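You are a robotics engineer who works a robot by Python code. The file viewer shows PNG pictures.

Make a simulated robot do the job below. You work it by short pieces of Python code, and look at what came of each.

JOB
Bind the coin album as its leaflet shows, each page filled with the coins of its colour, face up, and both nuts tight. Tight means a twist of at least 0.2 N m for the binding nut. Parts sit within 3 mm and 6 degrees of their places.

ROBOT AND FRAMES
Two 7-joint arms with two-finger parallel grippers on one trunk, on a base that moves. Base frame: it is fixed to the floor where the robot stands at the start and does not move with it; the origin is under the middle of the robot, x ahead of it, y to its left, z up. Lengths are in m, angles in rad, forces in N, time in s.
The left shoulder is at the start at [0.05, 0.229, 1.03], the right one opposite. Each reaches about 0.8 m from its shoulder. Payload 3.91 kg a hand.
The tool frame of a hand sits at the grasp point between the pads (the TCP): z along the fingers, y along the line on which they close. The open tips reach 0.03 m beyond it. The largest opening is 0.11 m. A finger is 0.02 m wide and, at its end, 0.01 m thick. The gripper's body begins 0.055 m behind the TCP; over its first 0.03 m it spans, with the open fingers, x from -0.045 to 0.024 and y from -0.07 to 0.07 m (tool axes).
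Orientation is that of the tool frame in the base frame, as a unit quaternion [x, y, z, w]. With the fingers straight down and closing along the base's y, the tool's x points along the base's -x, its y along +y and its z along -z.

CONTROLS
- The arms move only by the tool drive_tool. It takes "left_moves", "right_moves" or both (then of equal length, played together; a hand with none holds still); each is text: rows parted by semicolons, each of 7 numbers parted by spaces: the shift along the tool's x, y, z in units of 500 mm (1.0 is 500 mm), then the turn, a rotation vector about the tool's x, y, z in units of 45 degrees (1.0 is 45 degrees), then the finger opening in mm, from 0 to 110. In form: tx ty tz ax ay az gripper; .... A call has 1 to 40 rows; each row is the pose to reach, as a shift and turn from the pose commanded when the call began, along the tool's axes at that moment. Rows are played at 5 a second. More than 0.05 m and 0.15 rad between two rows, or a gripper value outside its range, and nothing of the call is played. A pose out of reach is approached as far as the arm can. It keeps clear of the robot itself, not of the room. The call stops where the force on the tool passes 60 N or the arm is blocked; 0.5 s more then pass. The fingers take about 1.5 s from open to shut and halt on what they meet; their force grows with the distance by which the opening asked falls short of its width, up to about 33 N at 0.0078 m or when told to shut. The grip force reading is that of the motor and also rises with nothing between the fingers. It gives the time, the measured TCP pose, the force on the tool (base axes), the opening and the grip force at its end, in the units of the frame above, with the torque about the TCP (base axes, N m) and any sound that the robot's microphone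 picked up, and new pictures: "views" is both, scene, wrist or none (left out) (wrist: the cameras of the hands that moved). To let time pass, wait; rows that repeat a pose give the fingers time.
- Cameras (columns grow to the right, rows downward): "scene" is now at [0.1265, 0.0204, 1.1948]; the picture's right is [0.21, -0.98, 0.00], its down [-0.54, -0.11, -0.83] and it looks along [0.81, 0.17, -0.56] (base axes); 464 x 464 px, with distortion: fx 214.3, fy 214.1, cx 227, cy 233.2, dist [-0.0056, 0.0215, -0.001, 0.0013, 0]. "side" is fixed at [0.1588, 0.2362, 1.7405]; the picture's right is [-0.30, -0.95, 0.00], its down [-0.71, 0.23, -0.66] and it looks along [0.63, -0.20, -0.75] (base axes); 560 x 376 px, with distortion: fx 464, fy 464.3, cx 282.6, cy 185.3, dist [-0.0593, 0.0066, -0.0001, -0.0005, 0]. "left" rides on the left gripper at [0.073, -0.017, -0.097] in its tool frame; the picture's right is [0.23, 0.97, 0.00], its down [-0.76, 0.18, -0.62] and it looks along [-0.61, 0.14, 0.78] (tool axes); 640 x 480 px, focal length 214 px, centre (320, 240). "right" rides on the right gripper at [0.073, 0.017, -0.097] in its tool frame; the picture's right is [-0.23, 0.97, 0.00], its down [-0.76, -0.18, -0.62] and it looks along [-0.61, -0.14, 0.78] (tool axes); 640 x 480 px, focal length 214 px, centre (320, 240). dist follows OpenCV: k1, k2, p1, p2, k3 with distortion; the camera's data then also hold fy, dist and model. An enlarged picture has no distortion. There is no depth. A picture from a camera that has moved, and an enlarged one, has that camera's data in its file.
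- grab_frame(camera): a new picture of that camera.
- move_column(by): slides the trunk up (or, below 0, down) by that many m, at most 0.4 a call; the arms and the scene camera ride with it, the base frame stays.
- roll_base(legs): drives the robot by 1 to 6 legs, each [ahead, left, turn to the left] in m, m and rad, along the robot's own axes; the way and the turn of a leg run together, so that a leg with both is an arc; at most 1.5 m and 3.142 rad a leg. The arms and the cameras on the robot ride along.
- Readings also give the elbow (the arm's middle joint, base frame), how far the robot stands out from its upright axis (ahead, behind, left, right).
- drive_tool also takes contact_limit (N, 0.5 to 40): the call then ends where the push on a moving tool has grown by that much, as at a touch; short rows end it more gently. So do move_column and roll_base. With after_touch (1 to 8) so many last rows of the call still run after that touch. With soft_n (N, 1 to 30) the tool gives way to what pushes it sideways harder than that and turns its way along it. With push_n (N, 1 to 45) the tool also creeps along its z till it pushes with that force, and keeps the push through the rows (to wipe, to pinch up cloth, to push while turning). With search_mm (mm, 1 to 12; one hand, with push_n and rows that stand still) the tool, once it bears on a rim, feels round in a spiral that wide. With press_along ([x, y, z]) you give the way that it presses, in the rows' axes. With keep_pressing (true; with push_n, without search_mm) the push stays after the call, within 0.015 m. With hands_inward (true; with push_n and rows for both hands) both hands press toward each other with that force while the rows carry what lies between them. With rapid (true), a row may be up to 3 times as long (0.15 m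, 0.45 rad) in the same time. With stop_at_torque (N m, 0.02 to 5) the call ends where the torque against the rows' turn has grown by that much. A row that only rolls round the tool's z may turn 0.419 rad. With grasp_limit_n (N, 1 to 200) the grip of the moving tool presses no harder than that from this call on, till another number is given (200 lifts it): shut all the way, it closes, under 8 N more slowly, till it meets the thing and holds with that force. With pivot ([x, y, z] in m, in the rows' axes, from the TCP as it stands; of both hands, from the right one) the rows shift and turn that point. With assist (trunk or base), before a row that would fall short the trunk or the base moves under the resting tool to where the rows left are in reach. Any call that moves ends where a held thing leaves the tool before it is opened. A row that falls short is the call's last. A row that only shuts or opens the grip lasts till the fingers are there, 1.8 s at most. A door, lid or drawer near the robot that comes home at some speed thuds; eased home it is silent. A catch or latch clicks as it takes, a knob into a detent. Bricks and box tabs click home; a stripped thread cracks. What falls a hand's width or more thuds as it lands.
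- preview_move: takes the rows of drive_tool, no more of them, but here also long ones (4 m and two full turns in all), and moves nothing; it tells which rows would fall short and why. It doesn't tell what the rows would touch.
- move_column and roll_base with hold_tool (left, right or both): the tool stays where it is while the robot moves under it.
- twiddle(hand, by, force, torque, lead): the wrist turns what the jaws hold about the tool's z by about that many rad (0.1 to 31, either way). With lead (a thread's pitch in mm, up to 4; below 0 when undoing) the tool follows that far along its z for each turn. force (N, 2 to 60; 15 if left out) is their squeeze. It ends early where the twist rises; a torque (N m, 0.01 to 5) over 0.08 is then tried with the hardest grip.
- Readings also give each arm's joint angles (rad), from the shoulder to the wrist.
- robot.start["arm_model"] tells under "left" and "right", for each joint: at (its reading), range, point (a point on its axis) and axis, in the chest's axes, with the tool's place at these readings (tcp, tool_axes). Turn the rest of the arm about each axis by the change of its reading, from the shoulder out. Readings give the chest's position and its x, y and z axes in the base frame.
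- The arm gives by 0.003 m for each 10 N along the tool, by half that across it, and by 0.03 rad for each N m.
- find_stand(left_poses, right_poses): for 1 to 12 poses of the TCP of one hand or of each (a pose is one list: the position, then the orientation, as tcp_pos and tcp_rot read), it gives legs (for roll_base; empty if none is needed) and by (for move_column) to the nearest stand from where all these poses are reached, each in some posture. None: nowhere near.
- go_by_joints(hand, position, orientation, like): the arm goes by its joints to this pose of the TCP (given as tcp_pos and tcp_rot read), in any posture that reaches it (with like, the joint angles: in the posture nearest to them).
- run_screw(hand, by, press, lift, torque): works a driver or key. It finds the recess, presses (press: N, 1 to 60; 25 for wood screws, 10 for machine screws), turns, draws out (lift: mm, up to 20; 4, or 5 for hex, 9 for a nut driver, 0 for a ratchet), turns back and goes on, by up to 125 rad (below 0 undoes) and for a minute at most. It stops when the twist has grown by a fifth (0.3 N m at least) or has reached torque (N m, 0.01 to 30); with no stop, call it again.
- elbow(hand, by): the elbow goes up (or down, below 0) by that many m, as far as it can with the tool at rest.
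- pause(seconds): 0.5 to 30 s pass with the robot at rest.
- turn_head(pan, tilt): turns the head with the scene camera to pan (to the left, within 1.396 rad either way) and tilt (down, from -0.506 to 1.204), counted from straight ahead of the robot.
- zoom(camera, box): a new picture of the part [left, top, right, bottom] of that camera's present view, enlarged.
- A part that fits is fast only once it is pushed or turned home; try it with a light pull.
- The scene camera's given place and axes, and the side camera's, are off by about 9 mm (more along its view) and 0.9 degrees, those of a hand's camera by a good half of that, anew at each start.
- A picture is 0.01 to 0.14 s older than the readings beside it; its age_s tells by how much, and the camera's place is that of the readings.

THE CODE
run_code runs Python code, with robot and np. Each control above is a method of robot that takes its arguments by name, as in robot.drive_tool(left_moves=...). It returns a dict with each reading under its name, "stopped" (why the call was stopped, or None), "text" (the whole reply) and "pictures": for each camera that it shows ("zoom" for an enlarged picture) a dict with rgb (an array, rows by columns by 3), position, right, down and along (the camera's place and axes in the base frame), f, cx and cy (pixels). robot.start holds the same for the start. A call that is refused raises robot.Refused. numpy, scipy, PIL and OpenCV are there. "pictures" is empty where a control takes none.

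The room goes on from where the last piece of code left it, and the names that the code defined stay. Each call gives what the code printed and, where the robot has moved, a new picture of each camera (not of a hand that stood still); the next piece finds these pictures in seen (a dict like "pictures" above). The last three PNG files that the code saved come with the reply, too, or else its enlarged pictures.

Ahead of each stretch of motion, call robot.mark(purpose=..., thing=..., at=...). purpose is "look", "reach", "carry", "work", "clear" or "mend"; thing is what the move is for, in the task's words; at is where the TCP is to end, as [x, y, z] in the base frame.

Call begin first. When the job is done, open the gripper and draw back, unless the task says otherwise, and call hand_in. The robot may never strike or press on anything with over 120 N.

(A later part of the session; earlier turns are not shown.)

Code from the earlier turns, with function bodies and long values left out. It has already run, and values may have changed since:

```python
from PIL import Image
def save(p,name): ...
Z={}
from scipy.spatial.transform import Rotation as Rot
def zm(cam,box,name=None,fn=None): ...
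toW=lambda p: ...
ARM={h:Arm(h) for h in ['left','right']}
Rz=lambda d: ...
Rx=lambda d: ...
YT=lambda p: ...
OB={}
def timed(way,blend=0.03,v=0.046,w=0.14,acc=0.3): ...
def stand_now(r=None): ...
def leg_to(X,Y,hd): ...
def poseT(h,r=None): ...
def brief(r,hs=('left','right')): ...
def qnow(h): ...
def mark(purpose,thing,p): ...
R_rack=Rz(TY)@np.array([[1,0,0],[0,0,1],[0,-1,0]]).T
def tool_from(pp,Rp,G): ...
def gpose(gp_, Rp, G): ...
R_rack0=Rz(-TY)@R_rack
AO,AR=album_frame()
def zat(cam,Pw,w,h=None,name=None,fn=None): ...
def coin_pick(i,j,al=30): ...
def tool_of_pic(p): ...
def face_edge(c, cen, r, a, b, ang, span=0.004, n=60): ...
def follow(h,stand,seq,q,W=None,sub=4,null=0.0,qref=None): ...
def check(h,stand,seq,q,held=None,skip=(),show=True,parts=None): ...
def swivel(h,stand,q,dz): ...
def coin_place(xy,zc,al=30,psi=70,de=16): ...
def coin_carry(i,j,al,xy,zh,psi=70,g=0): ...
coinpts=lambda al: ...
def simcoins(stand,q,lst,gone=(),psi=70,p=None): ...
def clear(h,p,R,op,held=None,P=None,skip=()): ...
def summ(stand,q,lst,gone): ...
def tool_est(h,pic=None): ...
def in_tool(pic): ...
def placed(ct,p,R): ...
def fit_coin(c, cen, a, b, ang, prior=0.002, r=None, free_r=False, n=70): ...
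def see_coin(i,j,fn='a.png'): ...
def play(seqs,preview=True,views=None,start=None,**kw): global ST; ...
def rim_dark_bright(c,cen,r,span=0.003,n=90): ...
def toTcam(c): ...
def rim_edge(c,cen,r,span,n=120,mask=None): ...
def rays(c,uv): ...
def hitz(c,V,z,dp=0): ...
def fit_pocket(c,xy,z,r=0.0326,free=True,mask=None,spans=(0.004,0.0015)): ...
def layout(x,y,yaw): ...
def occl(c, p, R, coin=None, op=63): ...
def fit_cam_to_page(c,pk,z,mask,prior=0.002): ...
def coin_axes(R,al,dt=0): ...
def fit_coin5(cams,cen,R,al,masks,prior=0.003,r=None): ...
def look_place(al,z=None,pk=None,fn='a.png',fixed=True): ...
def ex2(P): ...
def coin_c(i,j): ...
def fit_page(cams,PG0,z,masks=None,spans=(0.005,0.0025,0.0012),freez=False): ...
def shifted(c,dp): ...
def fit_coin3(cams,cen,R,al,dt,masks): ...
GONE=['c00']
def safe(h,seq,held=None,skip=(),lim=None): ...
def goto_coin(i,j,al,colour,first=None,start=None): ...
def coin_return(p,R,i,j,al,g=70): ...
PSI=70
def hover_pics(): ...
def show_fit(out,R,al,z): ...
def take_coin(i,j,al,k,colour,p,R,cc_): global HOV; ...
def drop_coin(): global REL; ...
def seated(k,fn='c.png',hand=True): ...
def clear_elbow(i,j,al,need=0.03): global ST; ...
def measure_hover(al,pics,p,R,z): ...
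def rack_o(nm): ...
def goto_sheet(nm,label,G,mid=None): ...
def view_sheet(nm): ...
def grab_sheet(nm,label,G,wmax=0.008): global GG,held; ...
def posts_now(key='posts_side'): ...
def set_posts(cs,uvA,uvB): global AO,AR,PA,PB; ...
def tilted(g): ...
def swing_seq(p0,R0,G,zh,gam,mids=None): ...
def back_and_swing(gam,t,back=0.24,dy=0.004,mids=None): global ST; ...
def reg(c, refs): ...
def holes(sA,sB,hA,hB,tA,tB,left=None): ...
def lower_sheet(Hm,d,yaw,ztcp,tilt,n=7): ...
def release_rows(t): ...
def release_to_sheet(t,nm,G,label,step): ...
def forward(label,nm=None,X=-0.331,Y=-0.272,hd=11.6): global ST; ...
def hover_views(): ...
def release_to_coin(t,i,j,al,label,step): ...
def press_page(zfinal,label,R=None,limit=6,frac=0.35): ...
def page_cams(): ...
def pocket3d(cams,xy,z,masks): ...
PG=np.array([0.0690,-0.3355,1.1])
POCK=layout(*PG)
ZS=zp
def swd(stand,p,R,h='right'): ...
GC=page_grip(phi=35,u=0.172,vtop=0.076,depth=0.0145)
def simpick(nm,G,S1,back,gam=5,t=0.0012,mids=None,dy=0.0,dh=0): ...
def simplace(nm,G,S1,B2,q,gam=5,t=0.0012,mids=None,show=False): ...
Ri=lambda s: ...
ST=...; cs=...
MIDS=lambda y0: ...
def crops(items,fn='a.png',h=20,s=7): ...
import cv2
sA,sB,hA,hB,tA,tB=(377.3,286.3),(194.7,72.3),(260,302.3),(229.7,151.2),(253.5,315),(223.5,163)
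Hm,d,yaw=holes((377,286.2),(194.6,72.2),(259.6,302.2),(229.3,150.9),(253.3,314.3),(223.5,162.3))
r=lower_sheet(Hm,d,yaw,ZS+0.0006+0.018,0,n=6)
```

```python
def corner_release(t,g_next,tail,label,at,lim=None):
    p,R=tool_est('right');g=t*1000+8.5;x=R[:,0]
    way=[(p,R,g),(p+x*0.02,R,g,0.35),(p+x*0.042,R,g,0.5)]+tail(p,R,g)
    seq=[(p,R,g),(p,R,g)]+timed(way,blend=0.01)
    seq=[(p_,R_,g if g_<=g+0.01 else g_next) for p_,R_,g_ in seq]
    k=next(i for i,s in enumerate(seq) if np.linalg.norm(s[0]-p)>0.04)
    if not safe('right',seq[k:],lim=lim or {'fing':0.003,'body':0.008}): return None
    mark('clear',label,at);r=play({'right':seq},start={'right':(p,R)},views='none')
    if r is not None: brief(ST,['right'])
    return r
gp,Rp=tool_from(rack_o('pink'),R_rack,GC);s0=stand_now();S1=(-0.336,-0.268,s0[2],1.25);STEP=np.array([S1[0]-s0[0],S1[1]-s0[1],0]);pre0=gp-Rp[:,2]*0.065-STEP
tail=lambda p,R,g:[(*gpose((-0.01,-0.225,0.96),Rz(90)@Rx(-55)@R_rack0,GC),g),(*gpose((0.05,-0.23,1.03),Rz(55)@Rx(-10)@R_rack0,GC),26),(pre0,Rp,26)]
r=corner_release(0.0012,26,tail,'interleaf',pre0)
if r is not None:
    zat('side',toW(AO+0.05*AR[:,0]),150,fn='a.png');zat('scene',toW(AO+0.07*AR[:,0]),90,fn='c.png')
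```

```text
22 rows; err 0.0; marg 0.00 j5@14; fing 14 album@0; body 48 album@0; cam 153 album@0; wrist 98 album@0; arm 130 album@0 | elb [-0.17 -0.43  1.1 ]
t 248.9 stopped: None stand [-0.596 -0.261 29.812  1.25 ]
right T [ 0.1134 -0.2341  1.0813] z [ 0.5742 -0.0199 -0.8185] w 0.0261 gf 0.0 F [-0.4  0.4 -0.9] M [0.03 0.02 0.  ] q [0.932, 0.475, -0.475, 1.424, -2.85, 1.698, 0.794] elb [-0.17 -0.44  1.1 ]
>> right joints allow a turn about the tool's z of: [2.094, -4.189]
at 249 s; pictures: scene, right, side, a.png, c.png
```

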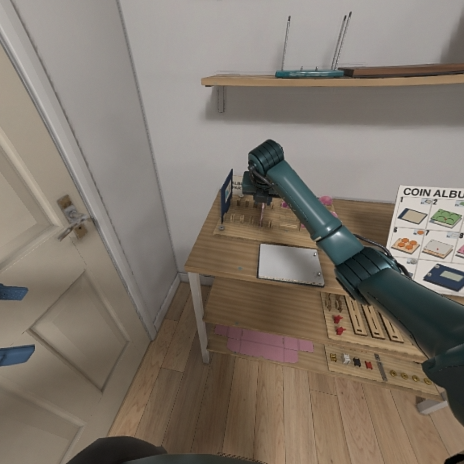

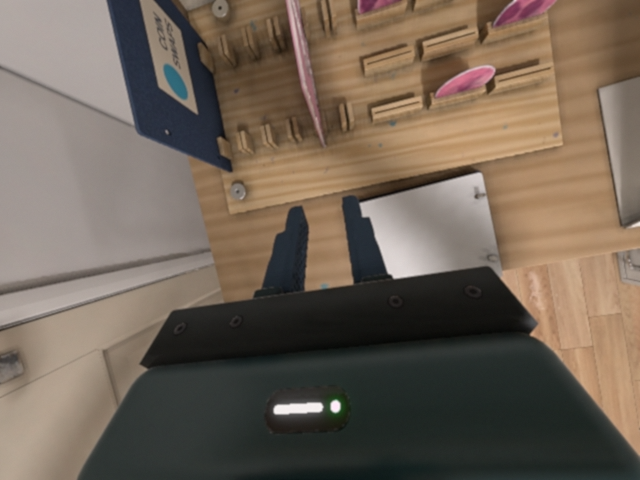

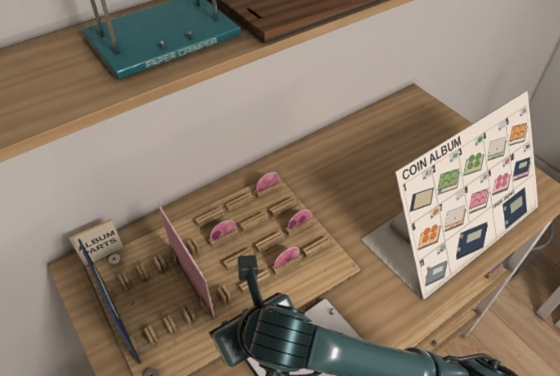

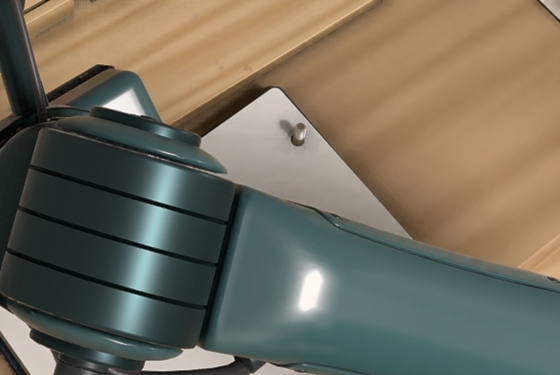

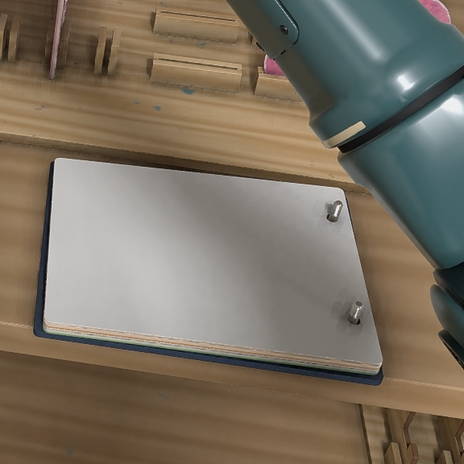

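```python
ZS=0.8733;OB['album']=(np.r_[(AO+AR[:,0]*0.086)[:2],(0.857+ZS)/2],(0.104,0.082,(ZS-0.857)/2),AR)
pic=zm('right',[203,163,273,216],'rN1c','c.png');N1C=placed(in_tool(pic),*tool_est('right',pic))
p,R=tool_est('right');gp,Rp=tool_from(rack_o('pink'),R_rack,GC)
q=check('right',S1,timed([(p+STEP,R,26),(gp,Rp,26),(gp+[0,0,0.05],Rp,26)]),qnow('right'),skip=GONE+['pink'])
simplace('pink',GC,S1,(-0.596,-0.262,S1[2],1.25),q,t=0.0046,mids=MIDS(-0.24),show=True)
mark('reach','pink page',gp)
forward('pink page','pink',X=-0.333,Y=-0.268,hd=S1[2])
cs=posts_now();save(Z['posts_side'],'b.png')
```

```text
6 rows; err 0.0; marg 0.00 j5@2; fing 99 c20@2; body 92 cover@2; cam 111 shelf@5; wrist 58 shelf@5; arm 58 shelf@5 | elb [ 0.1  -0.43  1.11]
[-0.596 -0.262 29.812  1.25 ] end [-0.18  0.37 -0.07  1.58 -2.86 -0.25 -1.43] marg [0.95 0.67 2.08 0.58 0.   0.42 1.47] min|q6| 0.03
25 rows; err 0.0; marg 0.00 j5@24; fing 18 album@24; body 21 album@23; cam 128 album@24; wrist 73 album@24; held 9 posts@12; arm 105 album@24 | elb [-0.41 -0.55  0.96]
t 251.1 stopped: None stand [-0.332 -0.27  29.889  1.25 ]
right T [ 0.3784 -0.2413  1.0817] z [ 0.5756 -0.019  -0.8175] w 0.0261 gf 0.1 F [-0.2 -0.3 -0.6] M [0.02 0.02 0.02] q [0.932, 0.475, -0.475, 1.428, -2.85, 1.7, 0.792] elb [ 0.1  -0.44  1.1 ]
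at 251 s; pictures: scene, right, left, side, c.png, a.png, b.png
```

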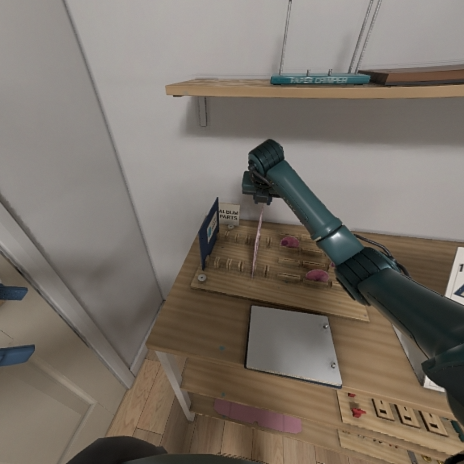

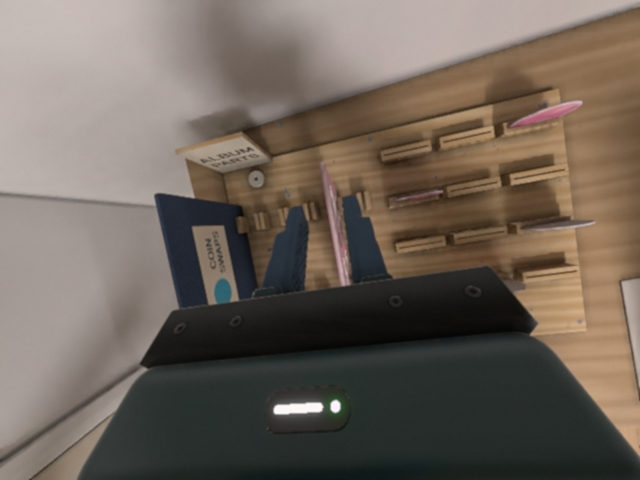

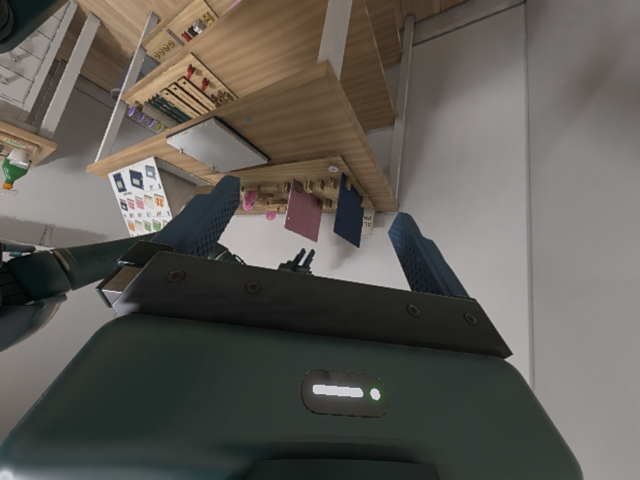

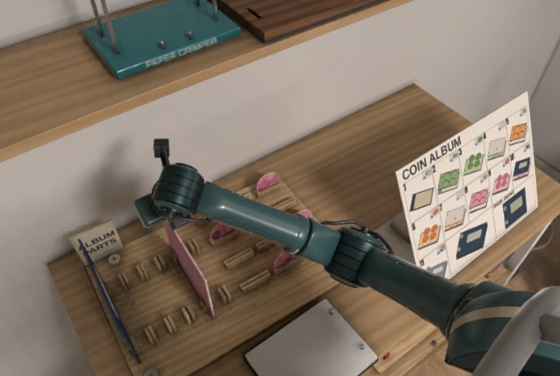

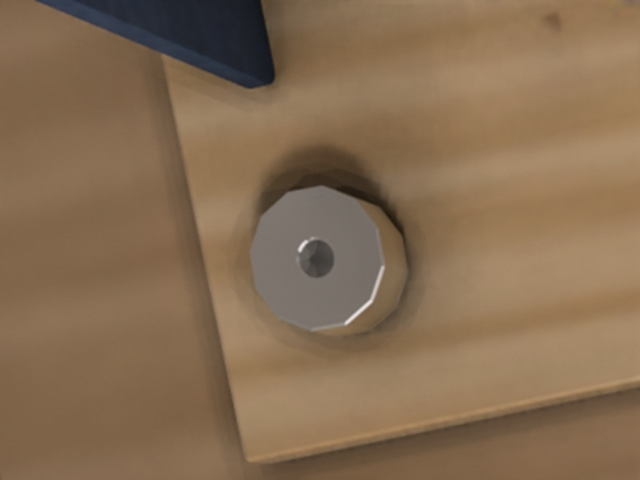

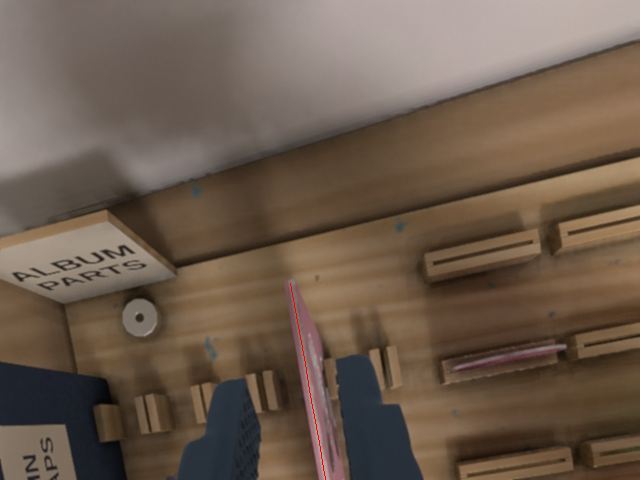

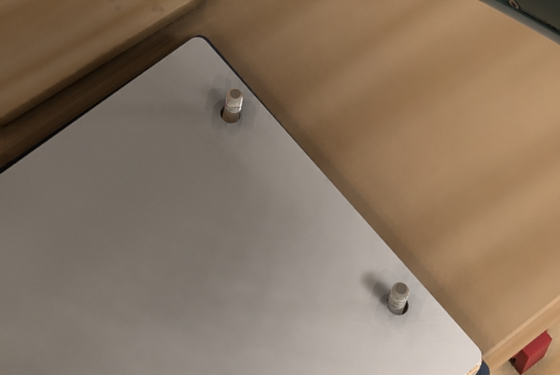

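```python
set_posts(cs,(400.3,287.6),(234.6,93.6));OB['posts']=(np.r_[AO[:2],0.875],(0.004,0.049,0.0127),AR)
pic=zm('right',[221,152,291,205],'rN2d');N2D=placed(in_tool(pic),*tool_est('right',pic))
MIDS=lambda y0:[((0.12,(y0-0.26)/2,1.06),60,15),((0.055,-0.26,1.0),90,55)]
ok=grab_sheet('pink','pink page',GC)
if ok:
    r=back_and_swing(5,0.0046,back=0.262,dy=0.004,mids=MIDS(-0.24))
    if r is not None: hover_views()
```

```text
posts [ 0.027  -0.4355  0.8877] [ 0.1166 -0.4353  0.8877] 0.08958831949460144
grip 0.0034 33.0 [-1.1, -0.3, -0.3] None
t 254.4 stopped: None stand [-0.332 -0.269 29.897  1.25 ]
right T [ 0.4105 -0.2448  1.0794] z [ 0.5763 -0.0164 -0.817 ] w 0.0034 gf 32.8 F [ 0.9 -0.9 -0.7] M [ 0.02 -0.02  0.02] q [1.15, 0.627, -0.864, 1.264, -2.555, 1.51, 0.941] elb [ 0.12 -0.47  1.16]
>> right joints allow a turn about the tool's z of: [2.269, -4.189]
24 rows; err 0.1; marg 0.00 j5@23; fing 18 album@23; body 21 album@20; cam 128 album@23; wrist 73 album@23; held 11 posts@23; arm 105 album@23 | elb [-0.41 -0.55  0.96]
every row is in reach
t 256.9 stopped: None stand [-0.597 -0.268 29.808  1.251]
t 262.4 stopped: None stand [-0.598 -0.268 29.808  1.251]
right T [-0.0143 -0.2823  0.9084] z [0.8191 0.5716 0.0489] w 0.0034 gf 32.6 F [ 0.6 -0.  -0.8] M [ 0.    0.03 -0.02] q [-0.178, 0.379, -0.086, 1.63, -2.717, -0.204, -1.566] elb [-0.41 -0.56  0.96]
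>> right joints allow a turn about the tool's z of: [5.236, -1.571]
at 262 s; pictures: scene, right, left, side, a.png, b.png, c.png
```

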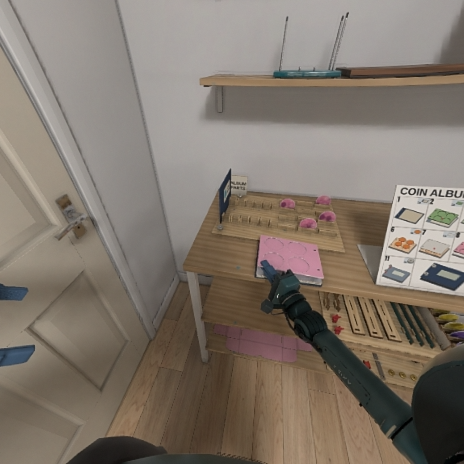

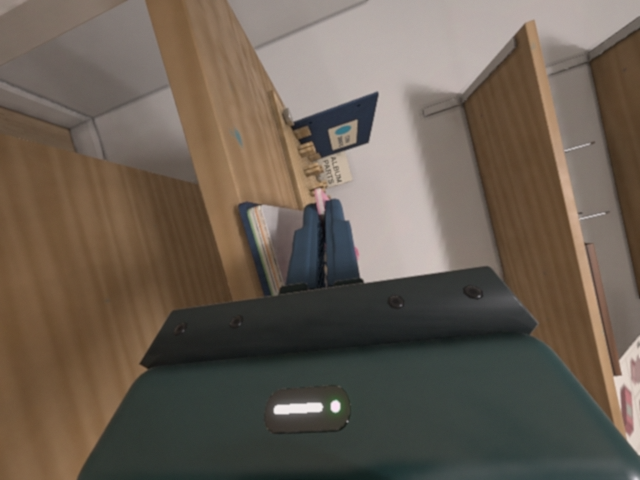

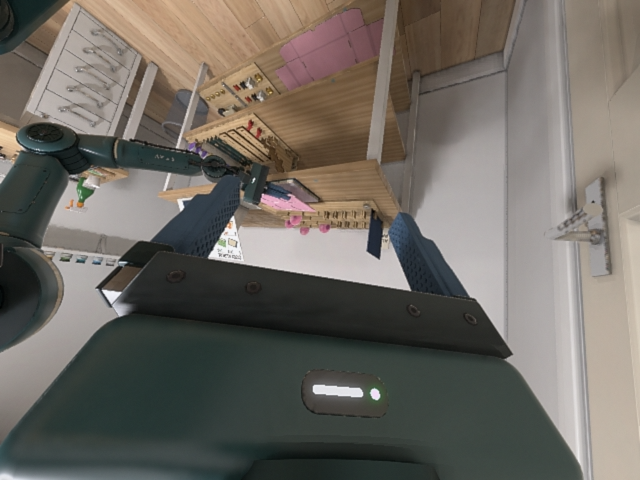

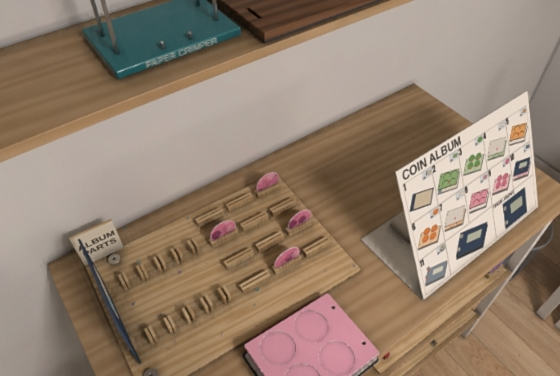

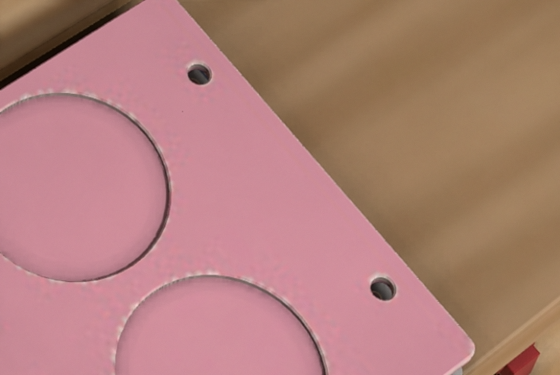

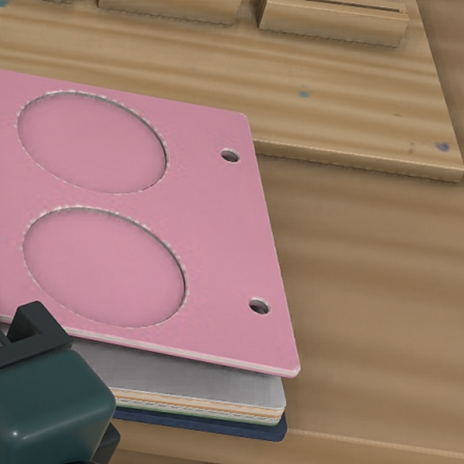

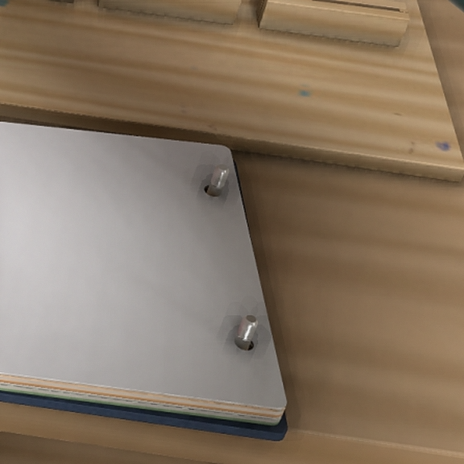

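```python
sA,sB,hA,hB,tA,tB=(382.5,288.5),(198.8,74),(259.2,305.7),(229.5,155.5),(250.7,318.3),(222,166.3)
crops([('H_side',sA),('H_side',sB),('H_scene',hA),('H_scene',hB)],'a.png');crops([('pre_scene',tA),('pre_scene',tB),('posts_side',(400.3,287.6)),('posts_side',(234.6,93.6))],'b.png')
Hm,d,yaw=holes(sA,sB,hA,hB,tA,tB)
```

```text
head fix [[0.4, 0.7, 0.1], [-0.1, 0.6, -0.4]] axes differ 0.0001
A [ 0.0252 -0.4361  0.8969] [0.1, 0.1] B [ 0.1152 -0.4363  0.8962] [0.0, 0.0] span 0.08997373473970464
offset mm [ 1.6  0.8 -8.8] yaw 0.16 model [ 0.0718 -0.4365  0.8955]
at 262 s; pictures: a.png, b.png
```

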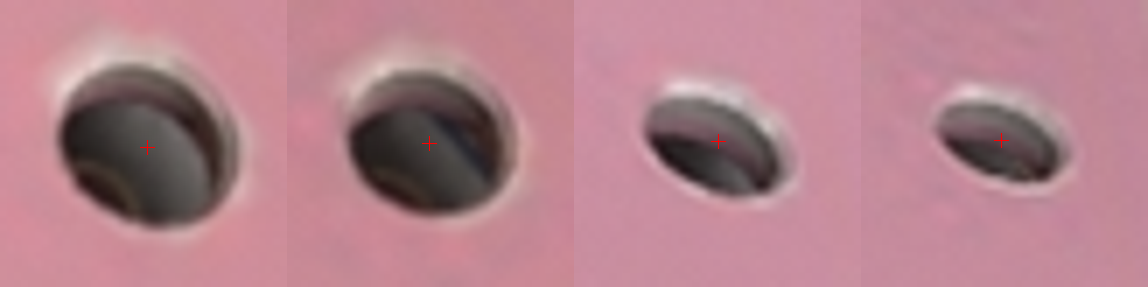

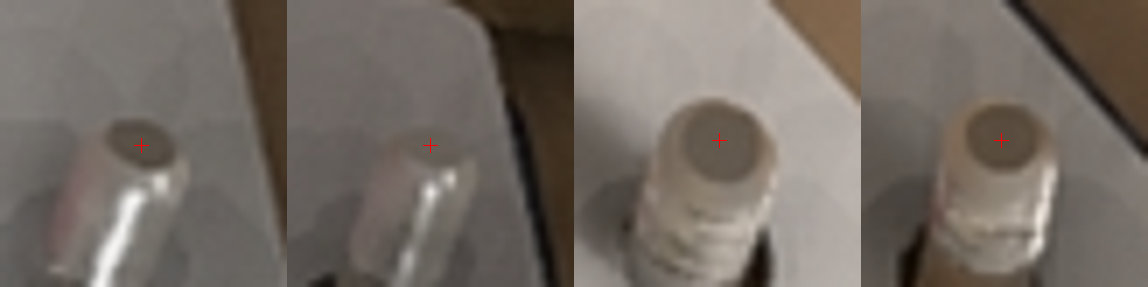

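```python
Hm,d,yaw=holes((382.9,288.4),(198.9,74),(259.3,305.9),(229.6,155.5),(250.4,318.3),(222,166.3))
print(tool_est('right')[0],poseT('right')[0])
r=lower_sheet(Hm,d,yaw,ZS+0.0023+0.0178,0,n=6)
zm('right',[220,160,380,300],'rr','b.png');zat('scene',toW(AO+0.07*AR[:,0]),90,fn='c.png')
```

```text
head fix [[0.3, 0.6, 0.1], [-0.1, 0.6, -0.4]] axes differ 0.0001
A [ 0.0252 -0.4362  0.8968] [0.1, 0.1] B [ 0.1152 -0.4363  0.8962] [0.0, 0.0] span 0.08999033452656453
offset mm [ 1.6  0.9 -8.8] yaw 0.12 model [ 0.0718 -0.4365  0.8955]
[-0.0144 -0.2819  0.9084] [-0.0143 -0.2823  0.9084]
holes go down by 15.0 to 0.8815
t 264.1 stopped: None stand [-0.599 -0.267 29.808  1.25 ]
right T [-0.0123 -0.2805  0.894 ] z [0.8191 0.5716 0.0489] w 0.0034 gf 32.7 F [-1.3 -1.  -0.8] M [ 0.04  0.07 -0.11] q [-0.15, 0.443, -0.176, 1.569, -2.466, -0.283, -1.758] elb [-0.39 -0.57  0.97]
>> right joints allow a turn about the tool's z of: [5.061, -1.571]
at 264 s; pictures: scene, right, side, a.png, b.png, c.png
```

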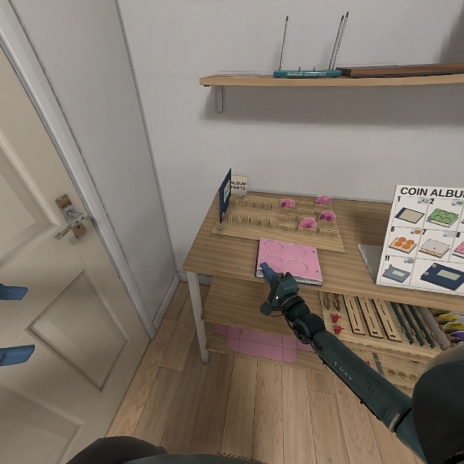

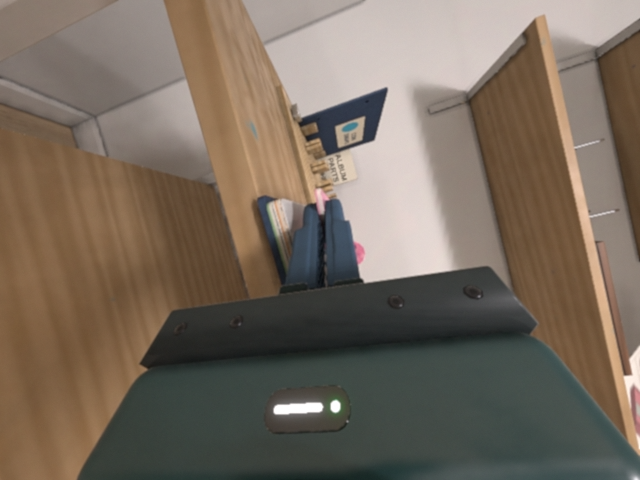

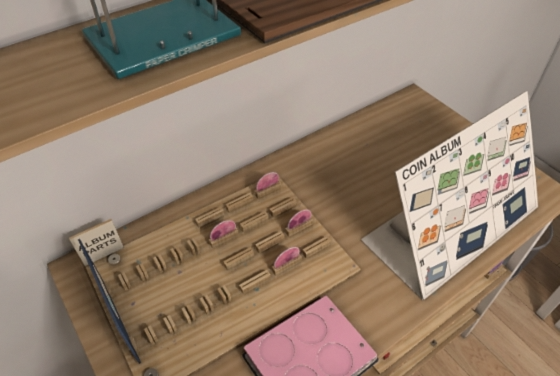

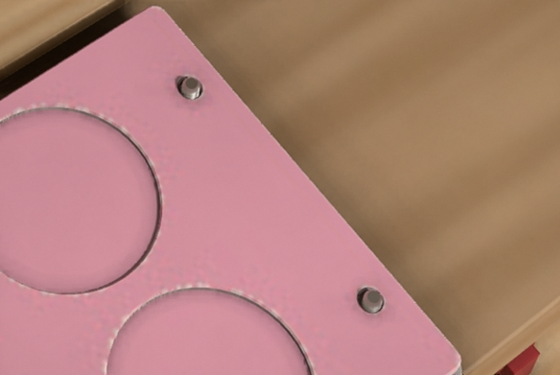

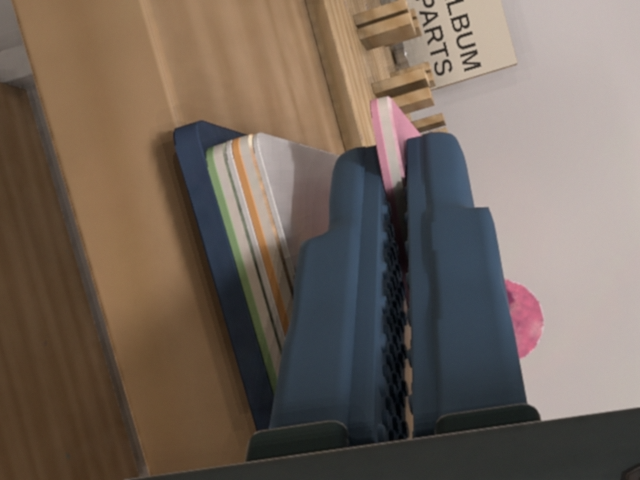

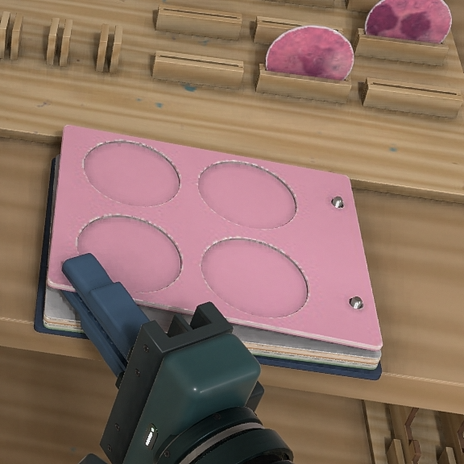

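```python
s0=stand_now();S1=(-0.337,-0.272,11.6,1.25)
def before_base(p,R,s0,S1):
    M=Rz(s0[2]-S1[2]);return np.array([s0[0],s0[1],0])+M@(p-[S1[0],S1[1],0]),M@R
def after_base(p,R,s0,S1): return before_base(p,R,S1,s0)
cp,cR=coin_pick(2,0,30);pre=cp-cR[:,2]*0.07;pre0,R0=before_base(pre,cR,s0,S1);print(pre0)
p,R=tool_est('right');g=13.1
rv=Rot.from_matrix(R0@R.T).as_rotvec();print(np.degrees(np.linalg.norm(rv)),np.round(rv,2))
Ri=lambda s:Rot.from_rotvec(rv*s).as_matrix()@R
tail=lambda p,R,g:[(p+R[:,0]*0.055+[-0.005,0,0.05],Ri(0.15),g),(pre0+[-0.04,-0.03,0.015],Ri(0.75),70),(pre0,R0,70)]
seq=timed([(p,R,g),(p+R[:,0]*0.042,R,g,0.5)]+tail(p,R,g),blend=0.01)
q=check('right',s0,seq[3:],qnow('right'),skip=GONE);print(np.round(q,2))
for dz in (0,0.1,0.15,0.2,0.25):
    q1=swivel('right',s0,q,dz) if dz else q
    print('dz',dz,np.round(q1,2))
    W=coin_carry(2,0,30,POCK[0],0.878+0.021,PSI)
    q2=check('right',S1,timed([(pre,cR,63),(cp,cR,63)])+timed(W,blend=0.015),q1,skip=GONE+['c20','album','posts'])
```

```text
[ 0.0778 -0.1294  0.9776]
101.56256984242866 [-1.68  0.1   0.57]
15 rows; err 0.0; marg 0.04 j5@14; fing 40 album@0; body 49 album@0; cam 150 table@14; wrist 109 album@0; arm 139 album@0 | elb [-0.19 -0.39  1.07]
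[ 0.88  0.28 -0.59  1.2  -2.82  1.44 -2.5 ]
dz 0 [ 0.88  0.28 -0.59  1.2  -2.82  1.44 -2.5 ]
26 rows; err 0.0; marg 0.03 j5@4; fing 17 tray@4; body 61 tray@25; cam 50 c01@4; wrist 66 leaflet@25; arm 66 leaflet@25 | elb [-0.21 -0.44  0.94]
dz 0.1 [ 1.27  0.52 -1.4   1.2  -2.26  1.19 -2.12]
26 rows; err 0.0; marg 0.48 j4@22; fing 17 tray@4; body 61 tray@25; cam 50 c01@4; wrist 66 leaflet@25; arm 66 leaflet@25 | elb [-0.11 -0.75  1.14]
dz 0.15 [ 1.48  0.51 -1.77  1.2  -2.05  1.03 -2.01]
26 rows; err 0.0; marg 0.48 j4@22; fing 17 tray@4; body 61 tray@25; cam 50 c01@4; wrist 66 leaflet@25; arm 66 leaflet@25 | elb [-0.08 -0.74  1.18]
dz 0.2 [ 1.68  0.44 -2.16  1.2  -1.81  0.85 -1.92]
26 rows; err 0.0; marg 0.41 j3@0; fing 17 tray@4; body 61 tray@25; cam 50 c01@4; wrist 66 leaflet@25; arm 66 leaflet@25 | elb [-0.06 -0.74  1.22]
dz 0.25 [ 1.86  0.26 -2.59  1.2  -1.47  0.6  -1.9 ]
26 rows; err 0.7; marg 0.00 j3@0; fing 17 tray@4; body 61 tray@25; cam 50 c01@4; wrist 66 leaflet@25; arm 66 leaflet@25 | elb [-0.04 -0.72  1.25]
at 264 s; pictures: none, as the robot has not moved
```

```python
r=corner_release(0.0046,70,tail,'pink page',pre0)
if r is not None:
    zat('side',toW(AO+0.05*AR[:,0]),150,fn='a.png');zat('scene',toW(AO+0.07*AR[:,0]),90,fn='c.png');zat('left',toW(AO+0.09*AR[:,0]),90,fn='b.png')
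```

```text
16 rows; err 0.0; marg 0.05 j5@15; fing 17 album@0; body 46 album@0; cam 150 table@15; wrist 96 album@0; arm 128 album@0 | elb [-0.19 -0.39  1.07]
t 268.8 stopped: None stand [-0.598 -0.267 29.804  1.25 ]
right T [ 0.0785 -0.1309  0.977 ] z [ 0.477   0.1419 -0.8674] w 0.0697 gf 0.1 F [-0.2 -0.3  0.6] M [0.01 0.01 0.02] q [0.988, 0.403, -0.857, 1.208, -2.602, 1.375, -2.349] elb [-0.17 -0.41  1.1 ]
>> right joints allow a turn about the tool's z of: [5.411, -0.873]
at 269 s; pictures: scene, right, side, a.png, c.png, b.png
```

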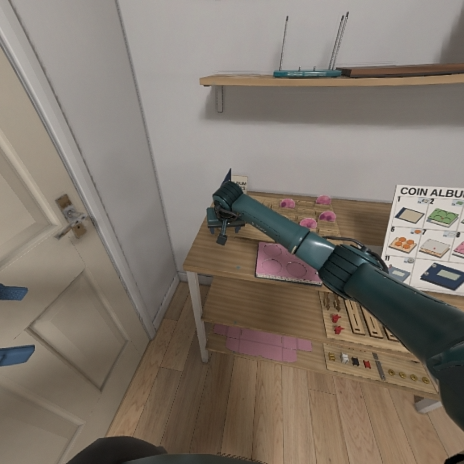

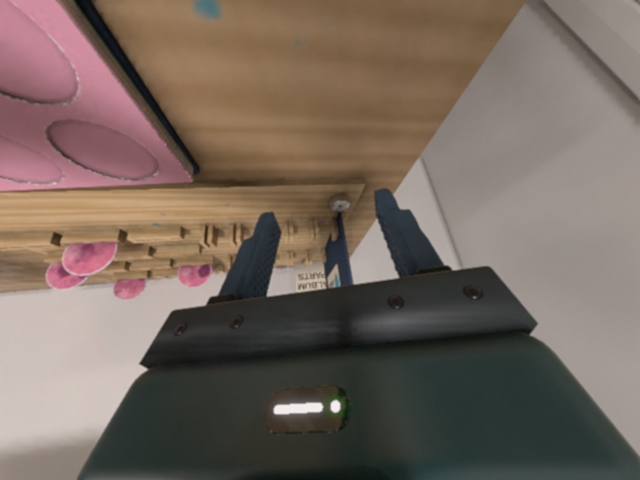

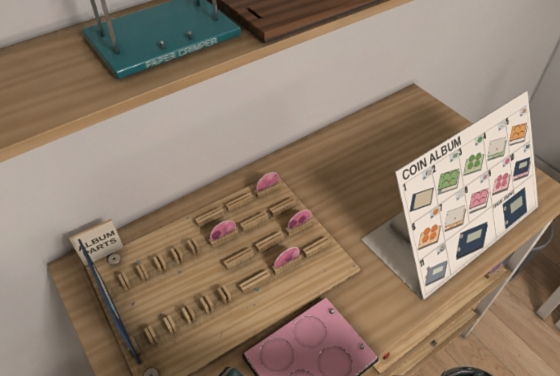

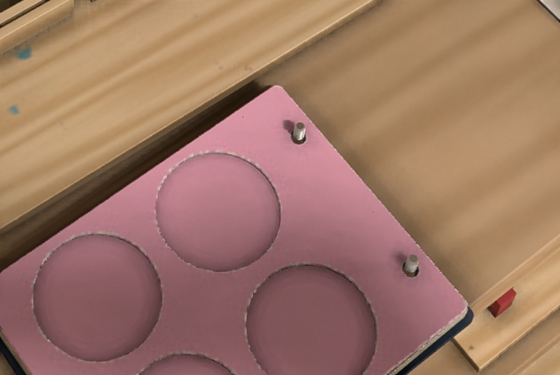

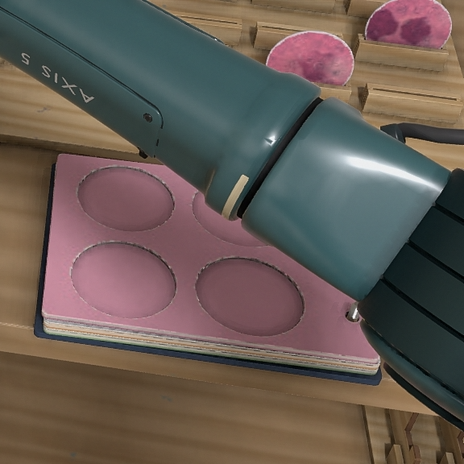

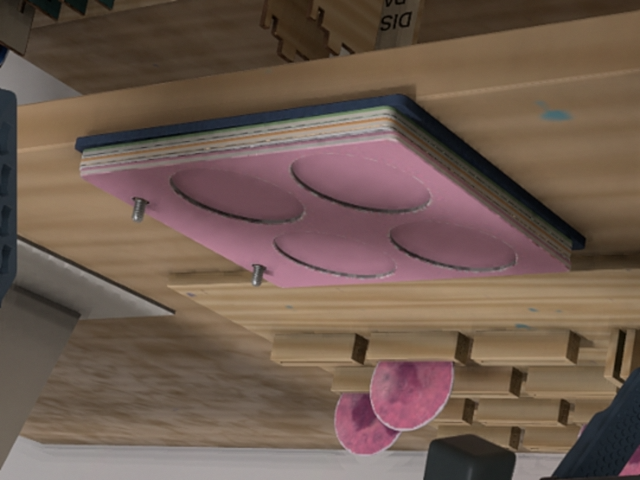

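```python
ZS=0.8778;zp=ZS;OB['album']=(np.r_[(AO+AR[:,0]*0.086)[:2],(0.857+ZS)/2],(0.104,0.082,(ZS-0.857)/2),AR)
def arc_stands(s0,leg,n=8):
    out=[]
    for s in np.linspace(0,1,n+1)[1:]:
        t=leg[2]*s;V=np.eye(2) if abs(t)<1e-4 else np.array([[np.sin(t)/t,-(1-np.cos(t))/t],[(1-np.cos(t))/t,np.sin(t)/t]])
        d=Rz(s0[2])[:2,:2]@V@np.array(leg[:2])*s;out.append((s0[0]+d[0],s0[1]+d[1],s0[2]+np.degrees(t),s0[3]))
    return out
def check_base(leg,qs,ops={'right':70,'left':110},held=None,skip=(),s0=None):
    s0=s0 or stand_now();best={}
    for st in arc_stands(s0,leg):
        Rb=Rz(st[2]);ob=np.array([st[0],st[1],st[3]])
        for h,q in qs.items():
            pp,RR_,P,_=ARM[h].fk(q)
            for n,(d,k) in clear(h,Rb@pp+ob,Rb@RR_,ops[h],held if h=='right' else None,P@Rb.T+ob,GONE+list(skip)).items():
                if (h,n) not in best or d<best[(h,n)][0]: best[(h,n)]=(d,k)
    print('; '.join('%s %s %.0f %s'%(h[0],n,d*1000,k) for (h,n),(d,k) in best.items()));return min(d for d,k in best.values())
leg=leg_to(-0.334,-0.272,11.6);q1=swivel('right',stand_now(),qnow('right'),0.17)
m=check_base(leg,{'right':q1,'left':qnow('left')})
if m>0.015:
    mark('reach','pink coin',coin_pick(2,0,30)[0])
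    ST=robot.elbow(hand='right',by=0.17);brief(ST,['right'])
    ST=robot.roll_base(legs=[leg]);brief(ST,['right','left'])
    p,R=tool_est('right');cams=page_cams();ms=[occl(c,p,R,op=70) for c in cams]
    print(fit_page(cams,PG,zp,ms,freez=True),fit_page(cams[:1],PG,zp,ms[:1]),fit_page(cams[:2],PG,zp,ms[:2],freez=True))
    p,R,cc_,q=see_coin(2,0)
```

```text
r fing 35 c20; r body 78 cover; r cam 94 c01; r wrist 129 c01; r arm 129 leaflet; l fing 167 handle; l body 148 lwall; l cam 150 handle; l wrist 127 lwall; l arm 25 lwall
t 271.1 stopped: None stand [-0.598 -0.269 29.804  1.256]
right T [ 0.0783 -0.131   0.9779] z [ 0.4823  0.1431 -0.8643] w 0.0697 gf 0.1 F [-0.9 -0.3 -0.4] M [-0.02 -0.02  0.  ] q [1.648, 0.452, -2.121, 1.201, -1.845, 0.855, -1.92] elb [-0.13 -0.4   1.27]
t 273.4 stopped: None stand [-0.336 -0.272 11.667  1.255]
right T [ 0.3509 -0.3517  0.9772] z [ 0.4985 -0.0145 -0.8668] w 0.0697 gf 0.0 F [ 0.1  0.4 -0.1] M [ 0.   -0.02 -0.02] q [1.648, 0.454, -2.119, 1.203, -1.847, 0.855, -1.922] elb [ 0.07 -0.55  1.27]
left T [-0.0039  0.0042  1.1175] z [ 0.355  -0.5618 -0.7472] w 0.11 gf 0.1 F [-0.2  0.2 -0.2] M [0.   0.   0.01] q [1.712, 1.405, -1.71, 2.244, -1.234, 0.887, 2.649] elb [-0.32  0.27  1.26]
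(array([ 0.0712, -0.335 ,  0.1496,  0.8766]), 910) (array([ 0.0706, -0.3346,  0.1267,  0.8778]), 301) (array([ 0.0711, -0.335 ,  0.1419,  0.8765]), 712)
coin 2 0 offset mm [ 2.8  0.2 -1.3] fit 0.66
at 273 s; pictures: scene, right, left, side, a.png
```

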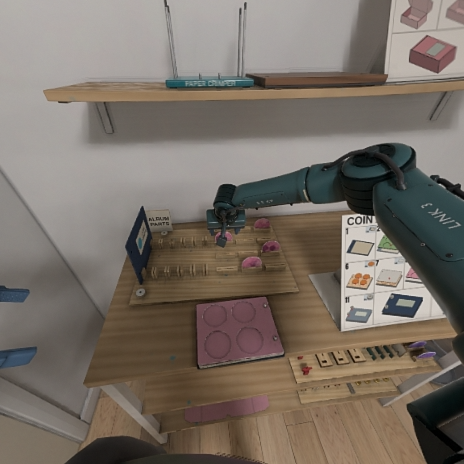

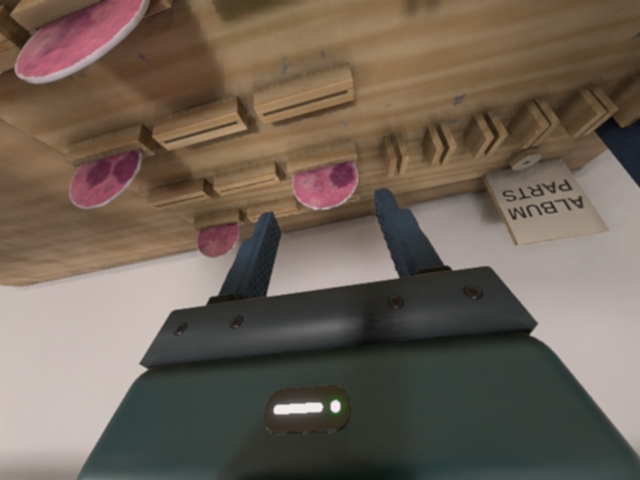

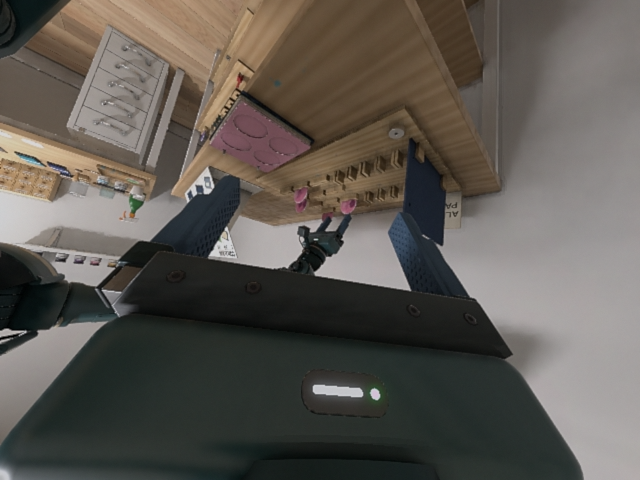

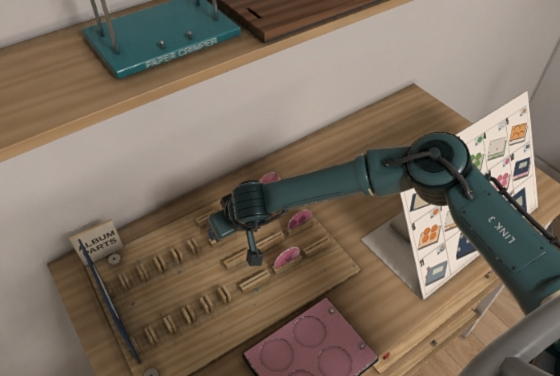

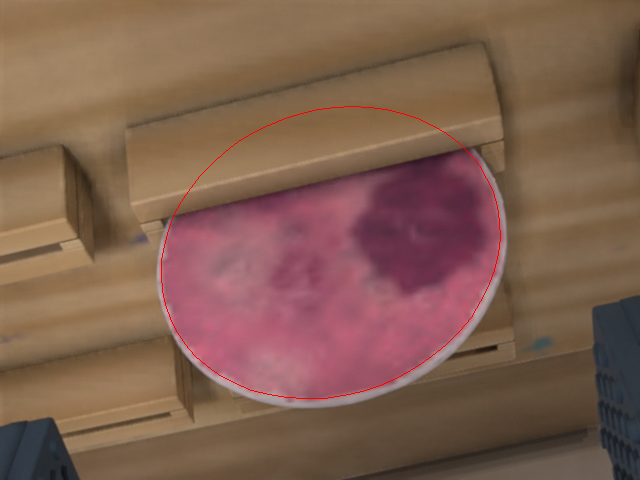

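```python
PG=np.array([0.0708,-0.3348,0.14]);POCK=layout(*PG);zp=0.8773;ZS=zp
_posts=OB.pop('posts')
h=take_coin(2,0,30,0,'pink',p,R,cc_);print(h is not None)
```

```text
grip 0.0626 9.7 [0.0, -0.5, 0.4] None
19 rows; err 0.0; marg 0.48 j3@0; fing 28 tray@18; body 60 tray@18; cam 90 c01@0; wrist 65 leaflet@18; held 32 c01@3; arm 66 leaflet@18 | elb [-0.06 -0.74  1.22]
t 280.7 stopped: None stand [-0.334 -0.272 11.66   1.26 ]
right T [ 0.1047 -0.3867  0.9175] z [ 0.2367  0.6548 -0.7178] w 0.0626 gf 9.6 F [ 0.3 -0.5  0. ] M [ 0.02  0.03 -0.01] q [1.276, 1.187, -1.96, 1.997, -1.819, 0.269, -0.215] elb [-0.06 -0.73  1.21]
>> right joints allow a turn about the tool's z of: [3.316, -4.014]
in tool [-3.2 -0.3 22.3] tilt 0.2 q 0.79 | hand [ 0.1089 -0.3747  0.9003] 245 [0.3 0.1 1. ] | fixed [ 0.1086 -0.3745  0.9012] 0.63 [43, 30, 40]
   [('side', [-0.4, -0.0, 0.4], 236), ('scene', [-0.1, 0.2, 0.3], 315), ('left', [-0.9, 2.4, 3.1], 240)]
pocket [ 0.1089 -0.3737]
True
at 281 s; pictures: scene, right, side, b.png, a.png
```

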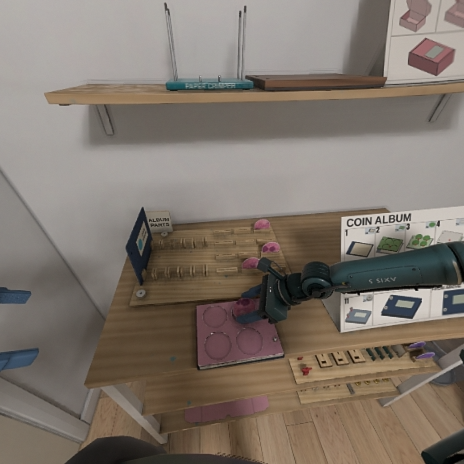

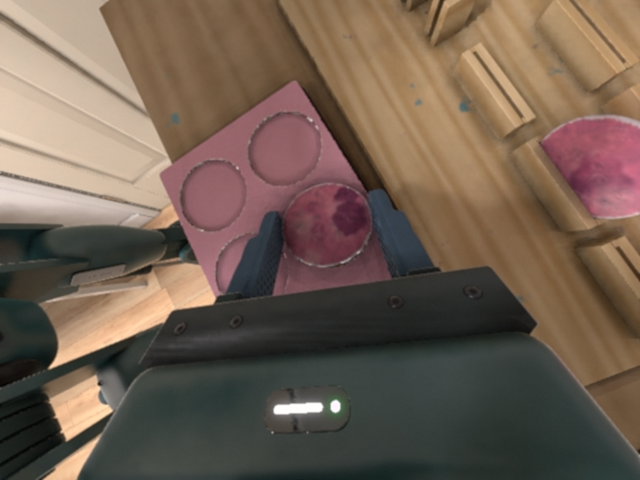

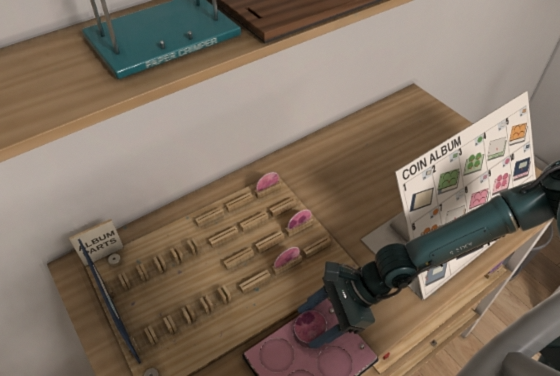

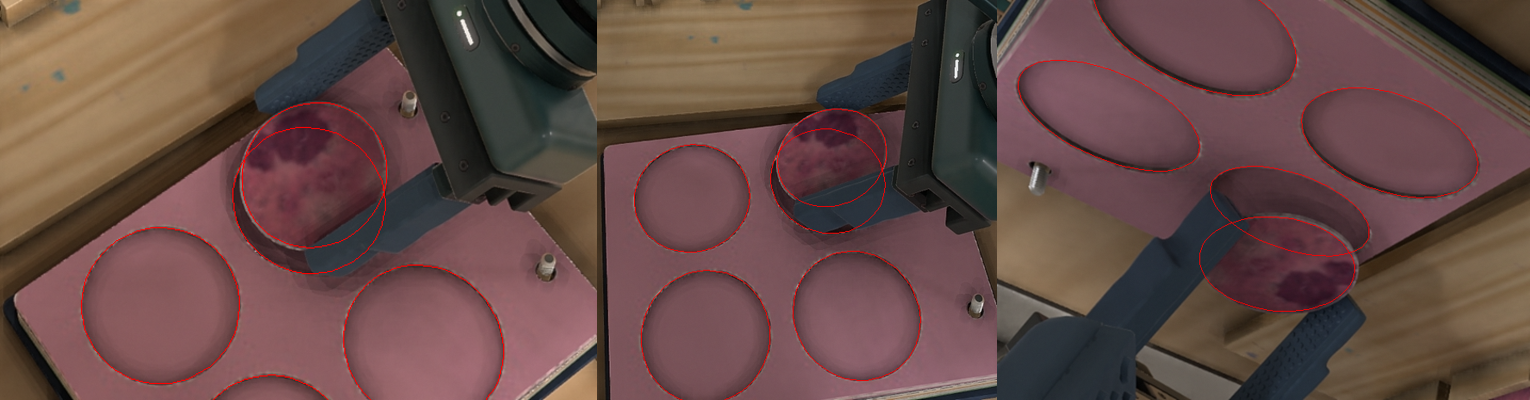

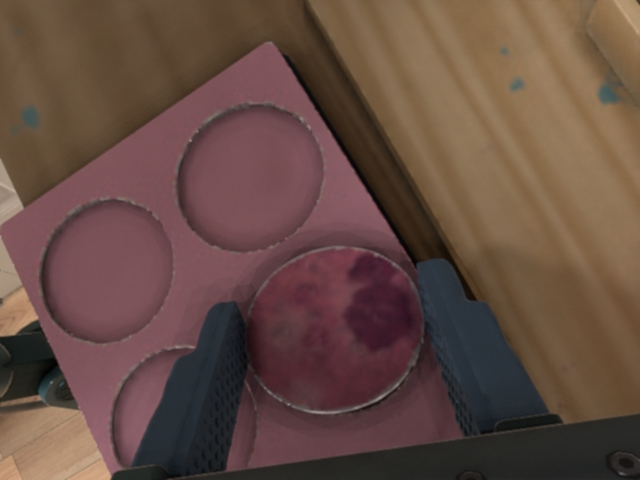

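```python
ok=drop_coin();print(ok)
```

```text
move [  0.6   2.2 -10.7]
F [-0.7, 0.5, -0.3] None 0.0696
seat 0 offset mm [-0.6 -0.2  0. ] q 0.57 [38, 52]
True
at 282 s; pictures: scene, right, side, c.png
```

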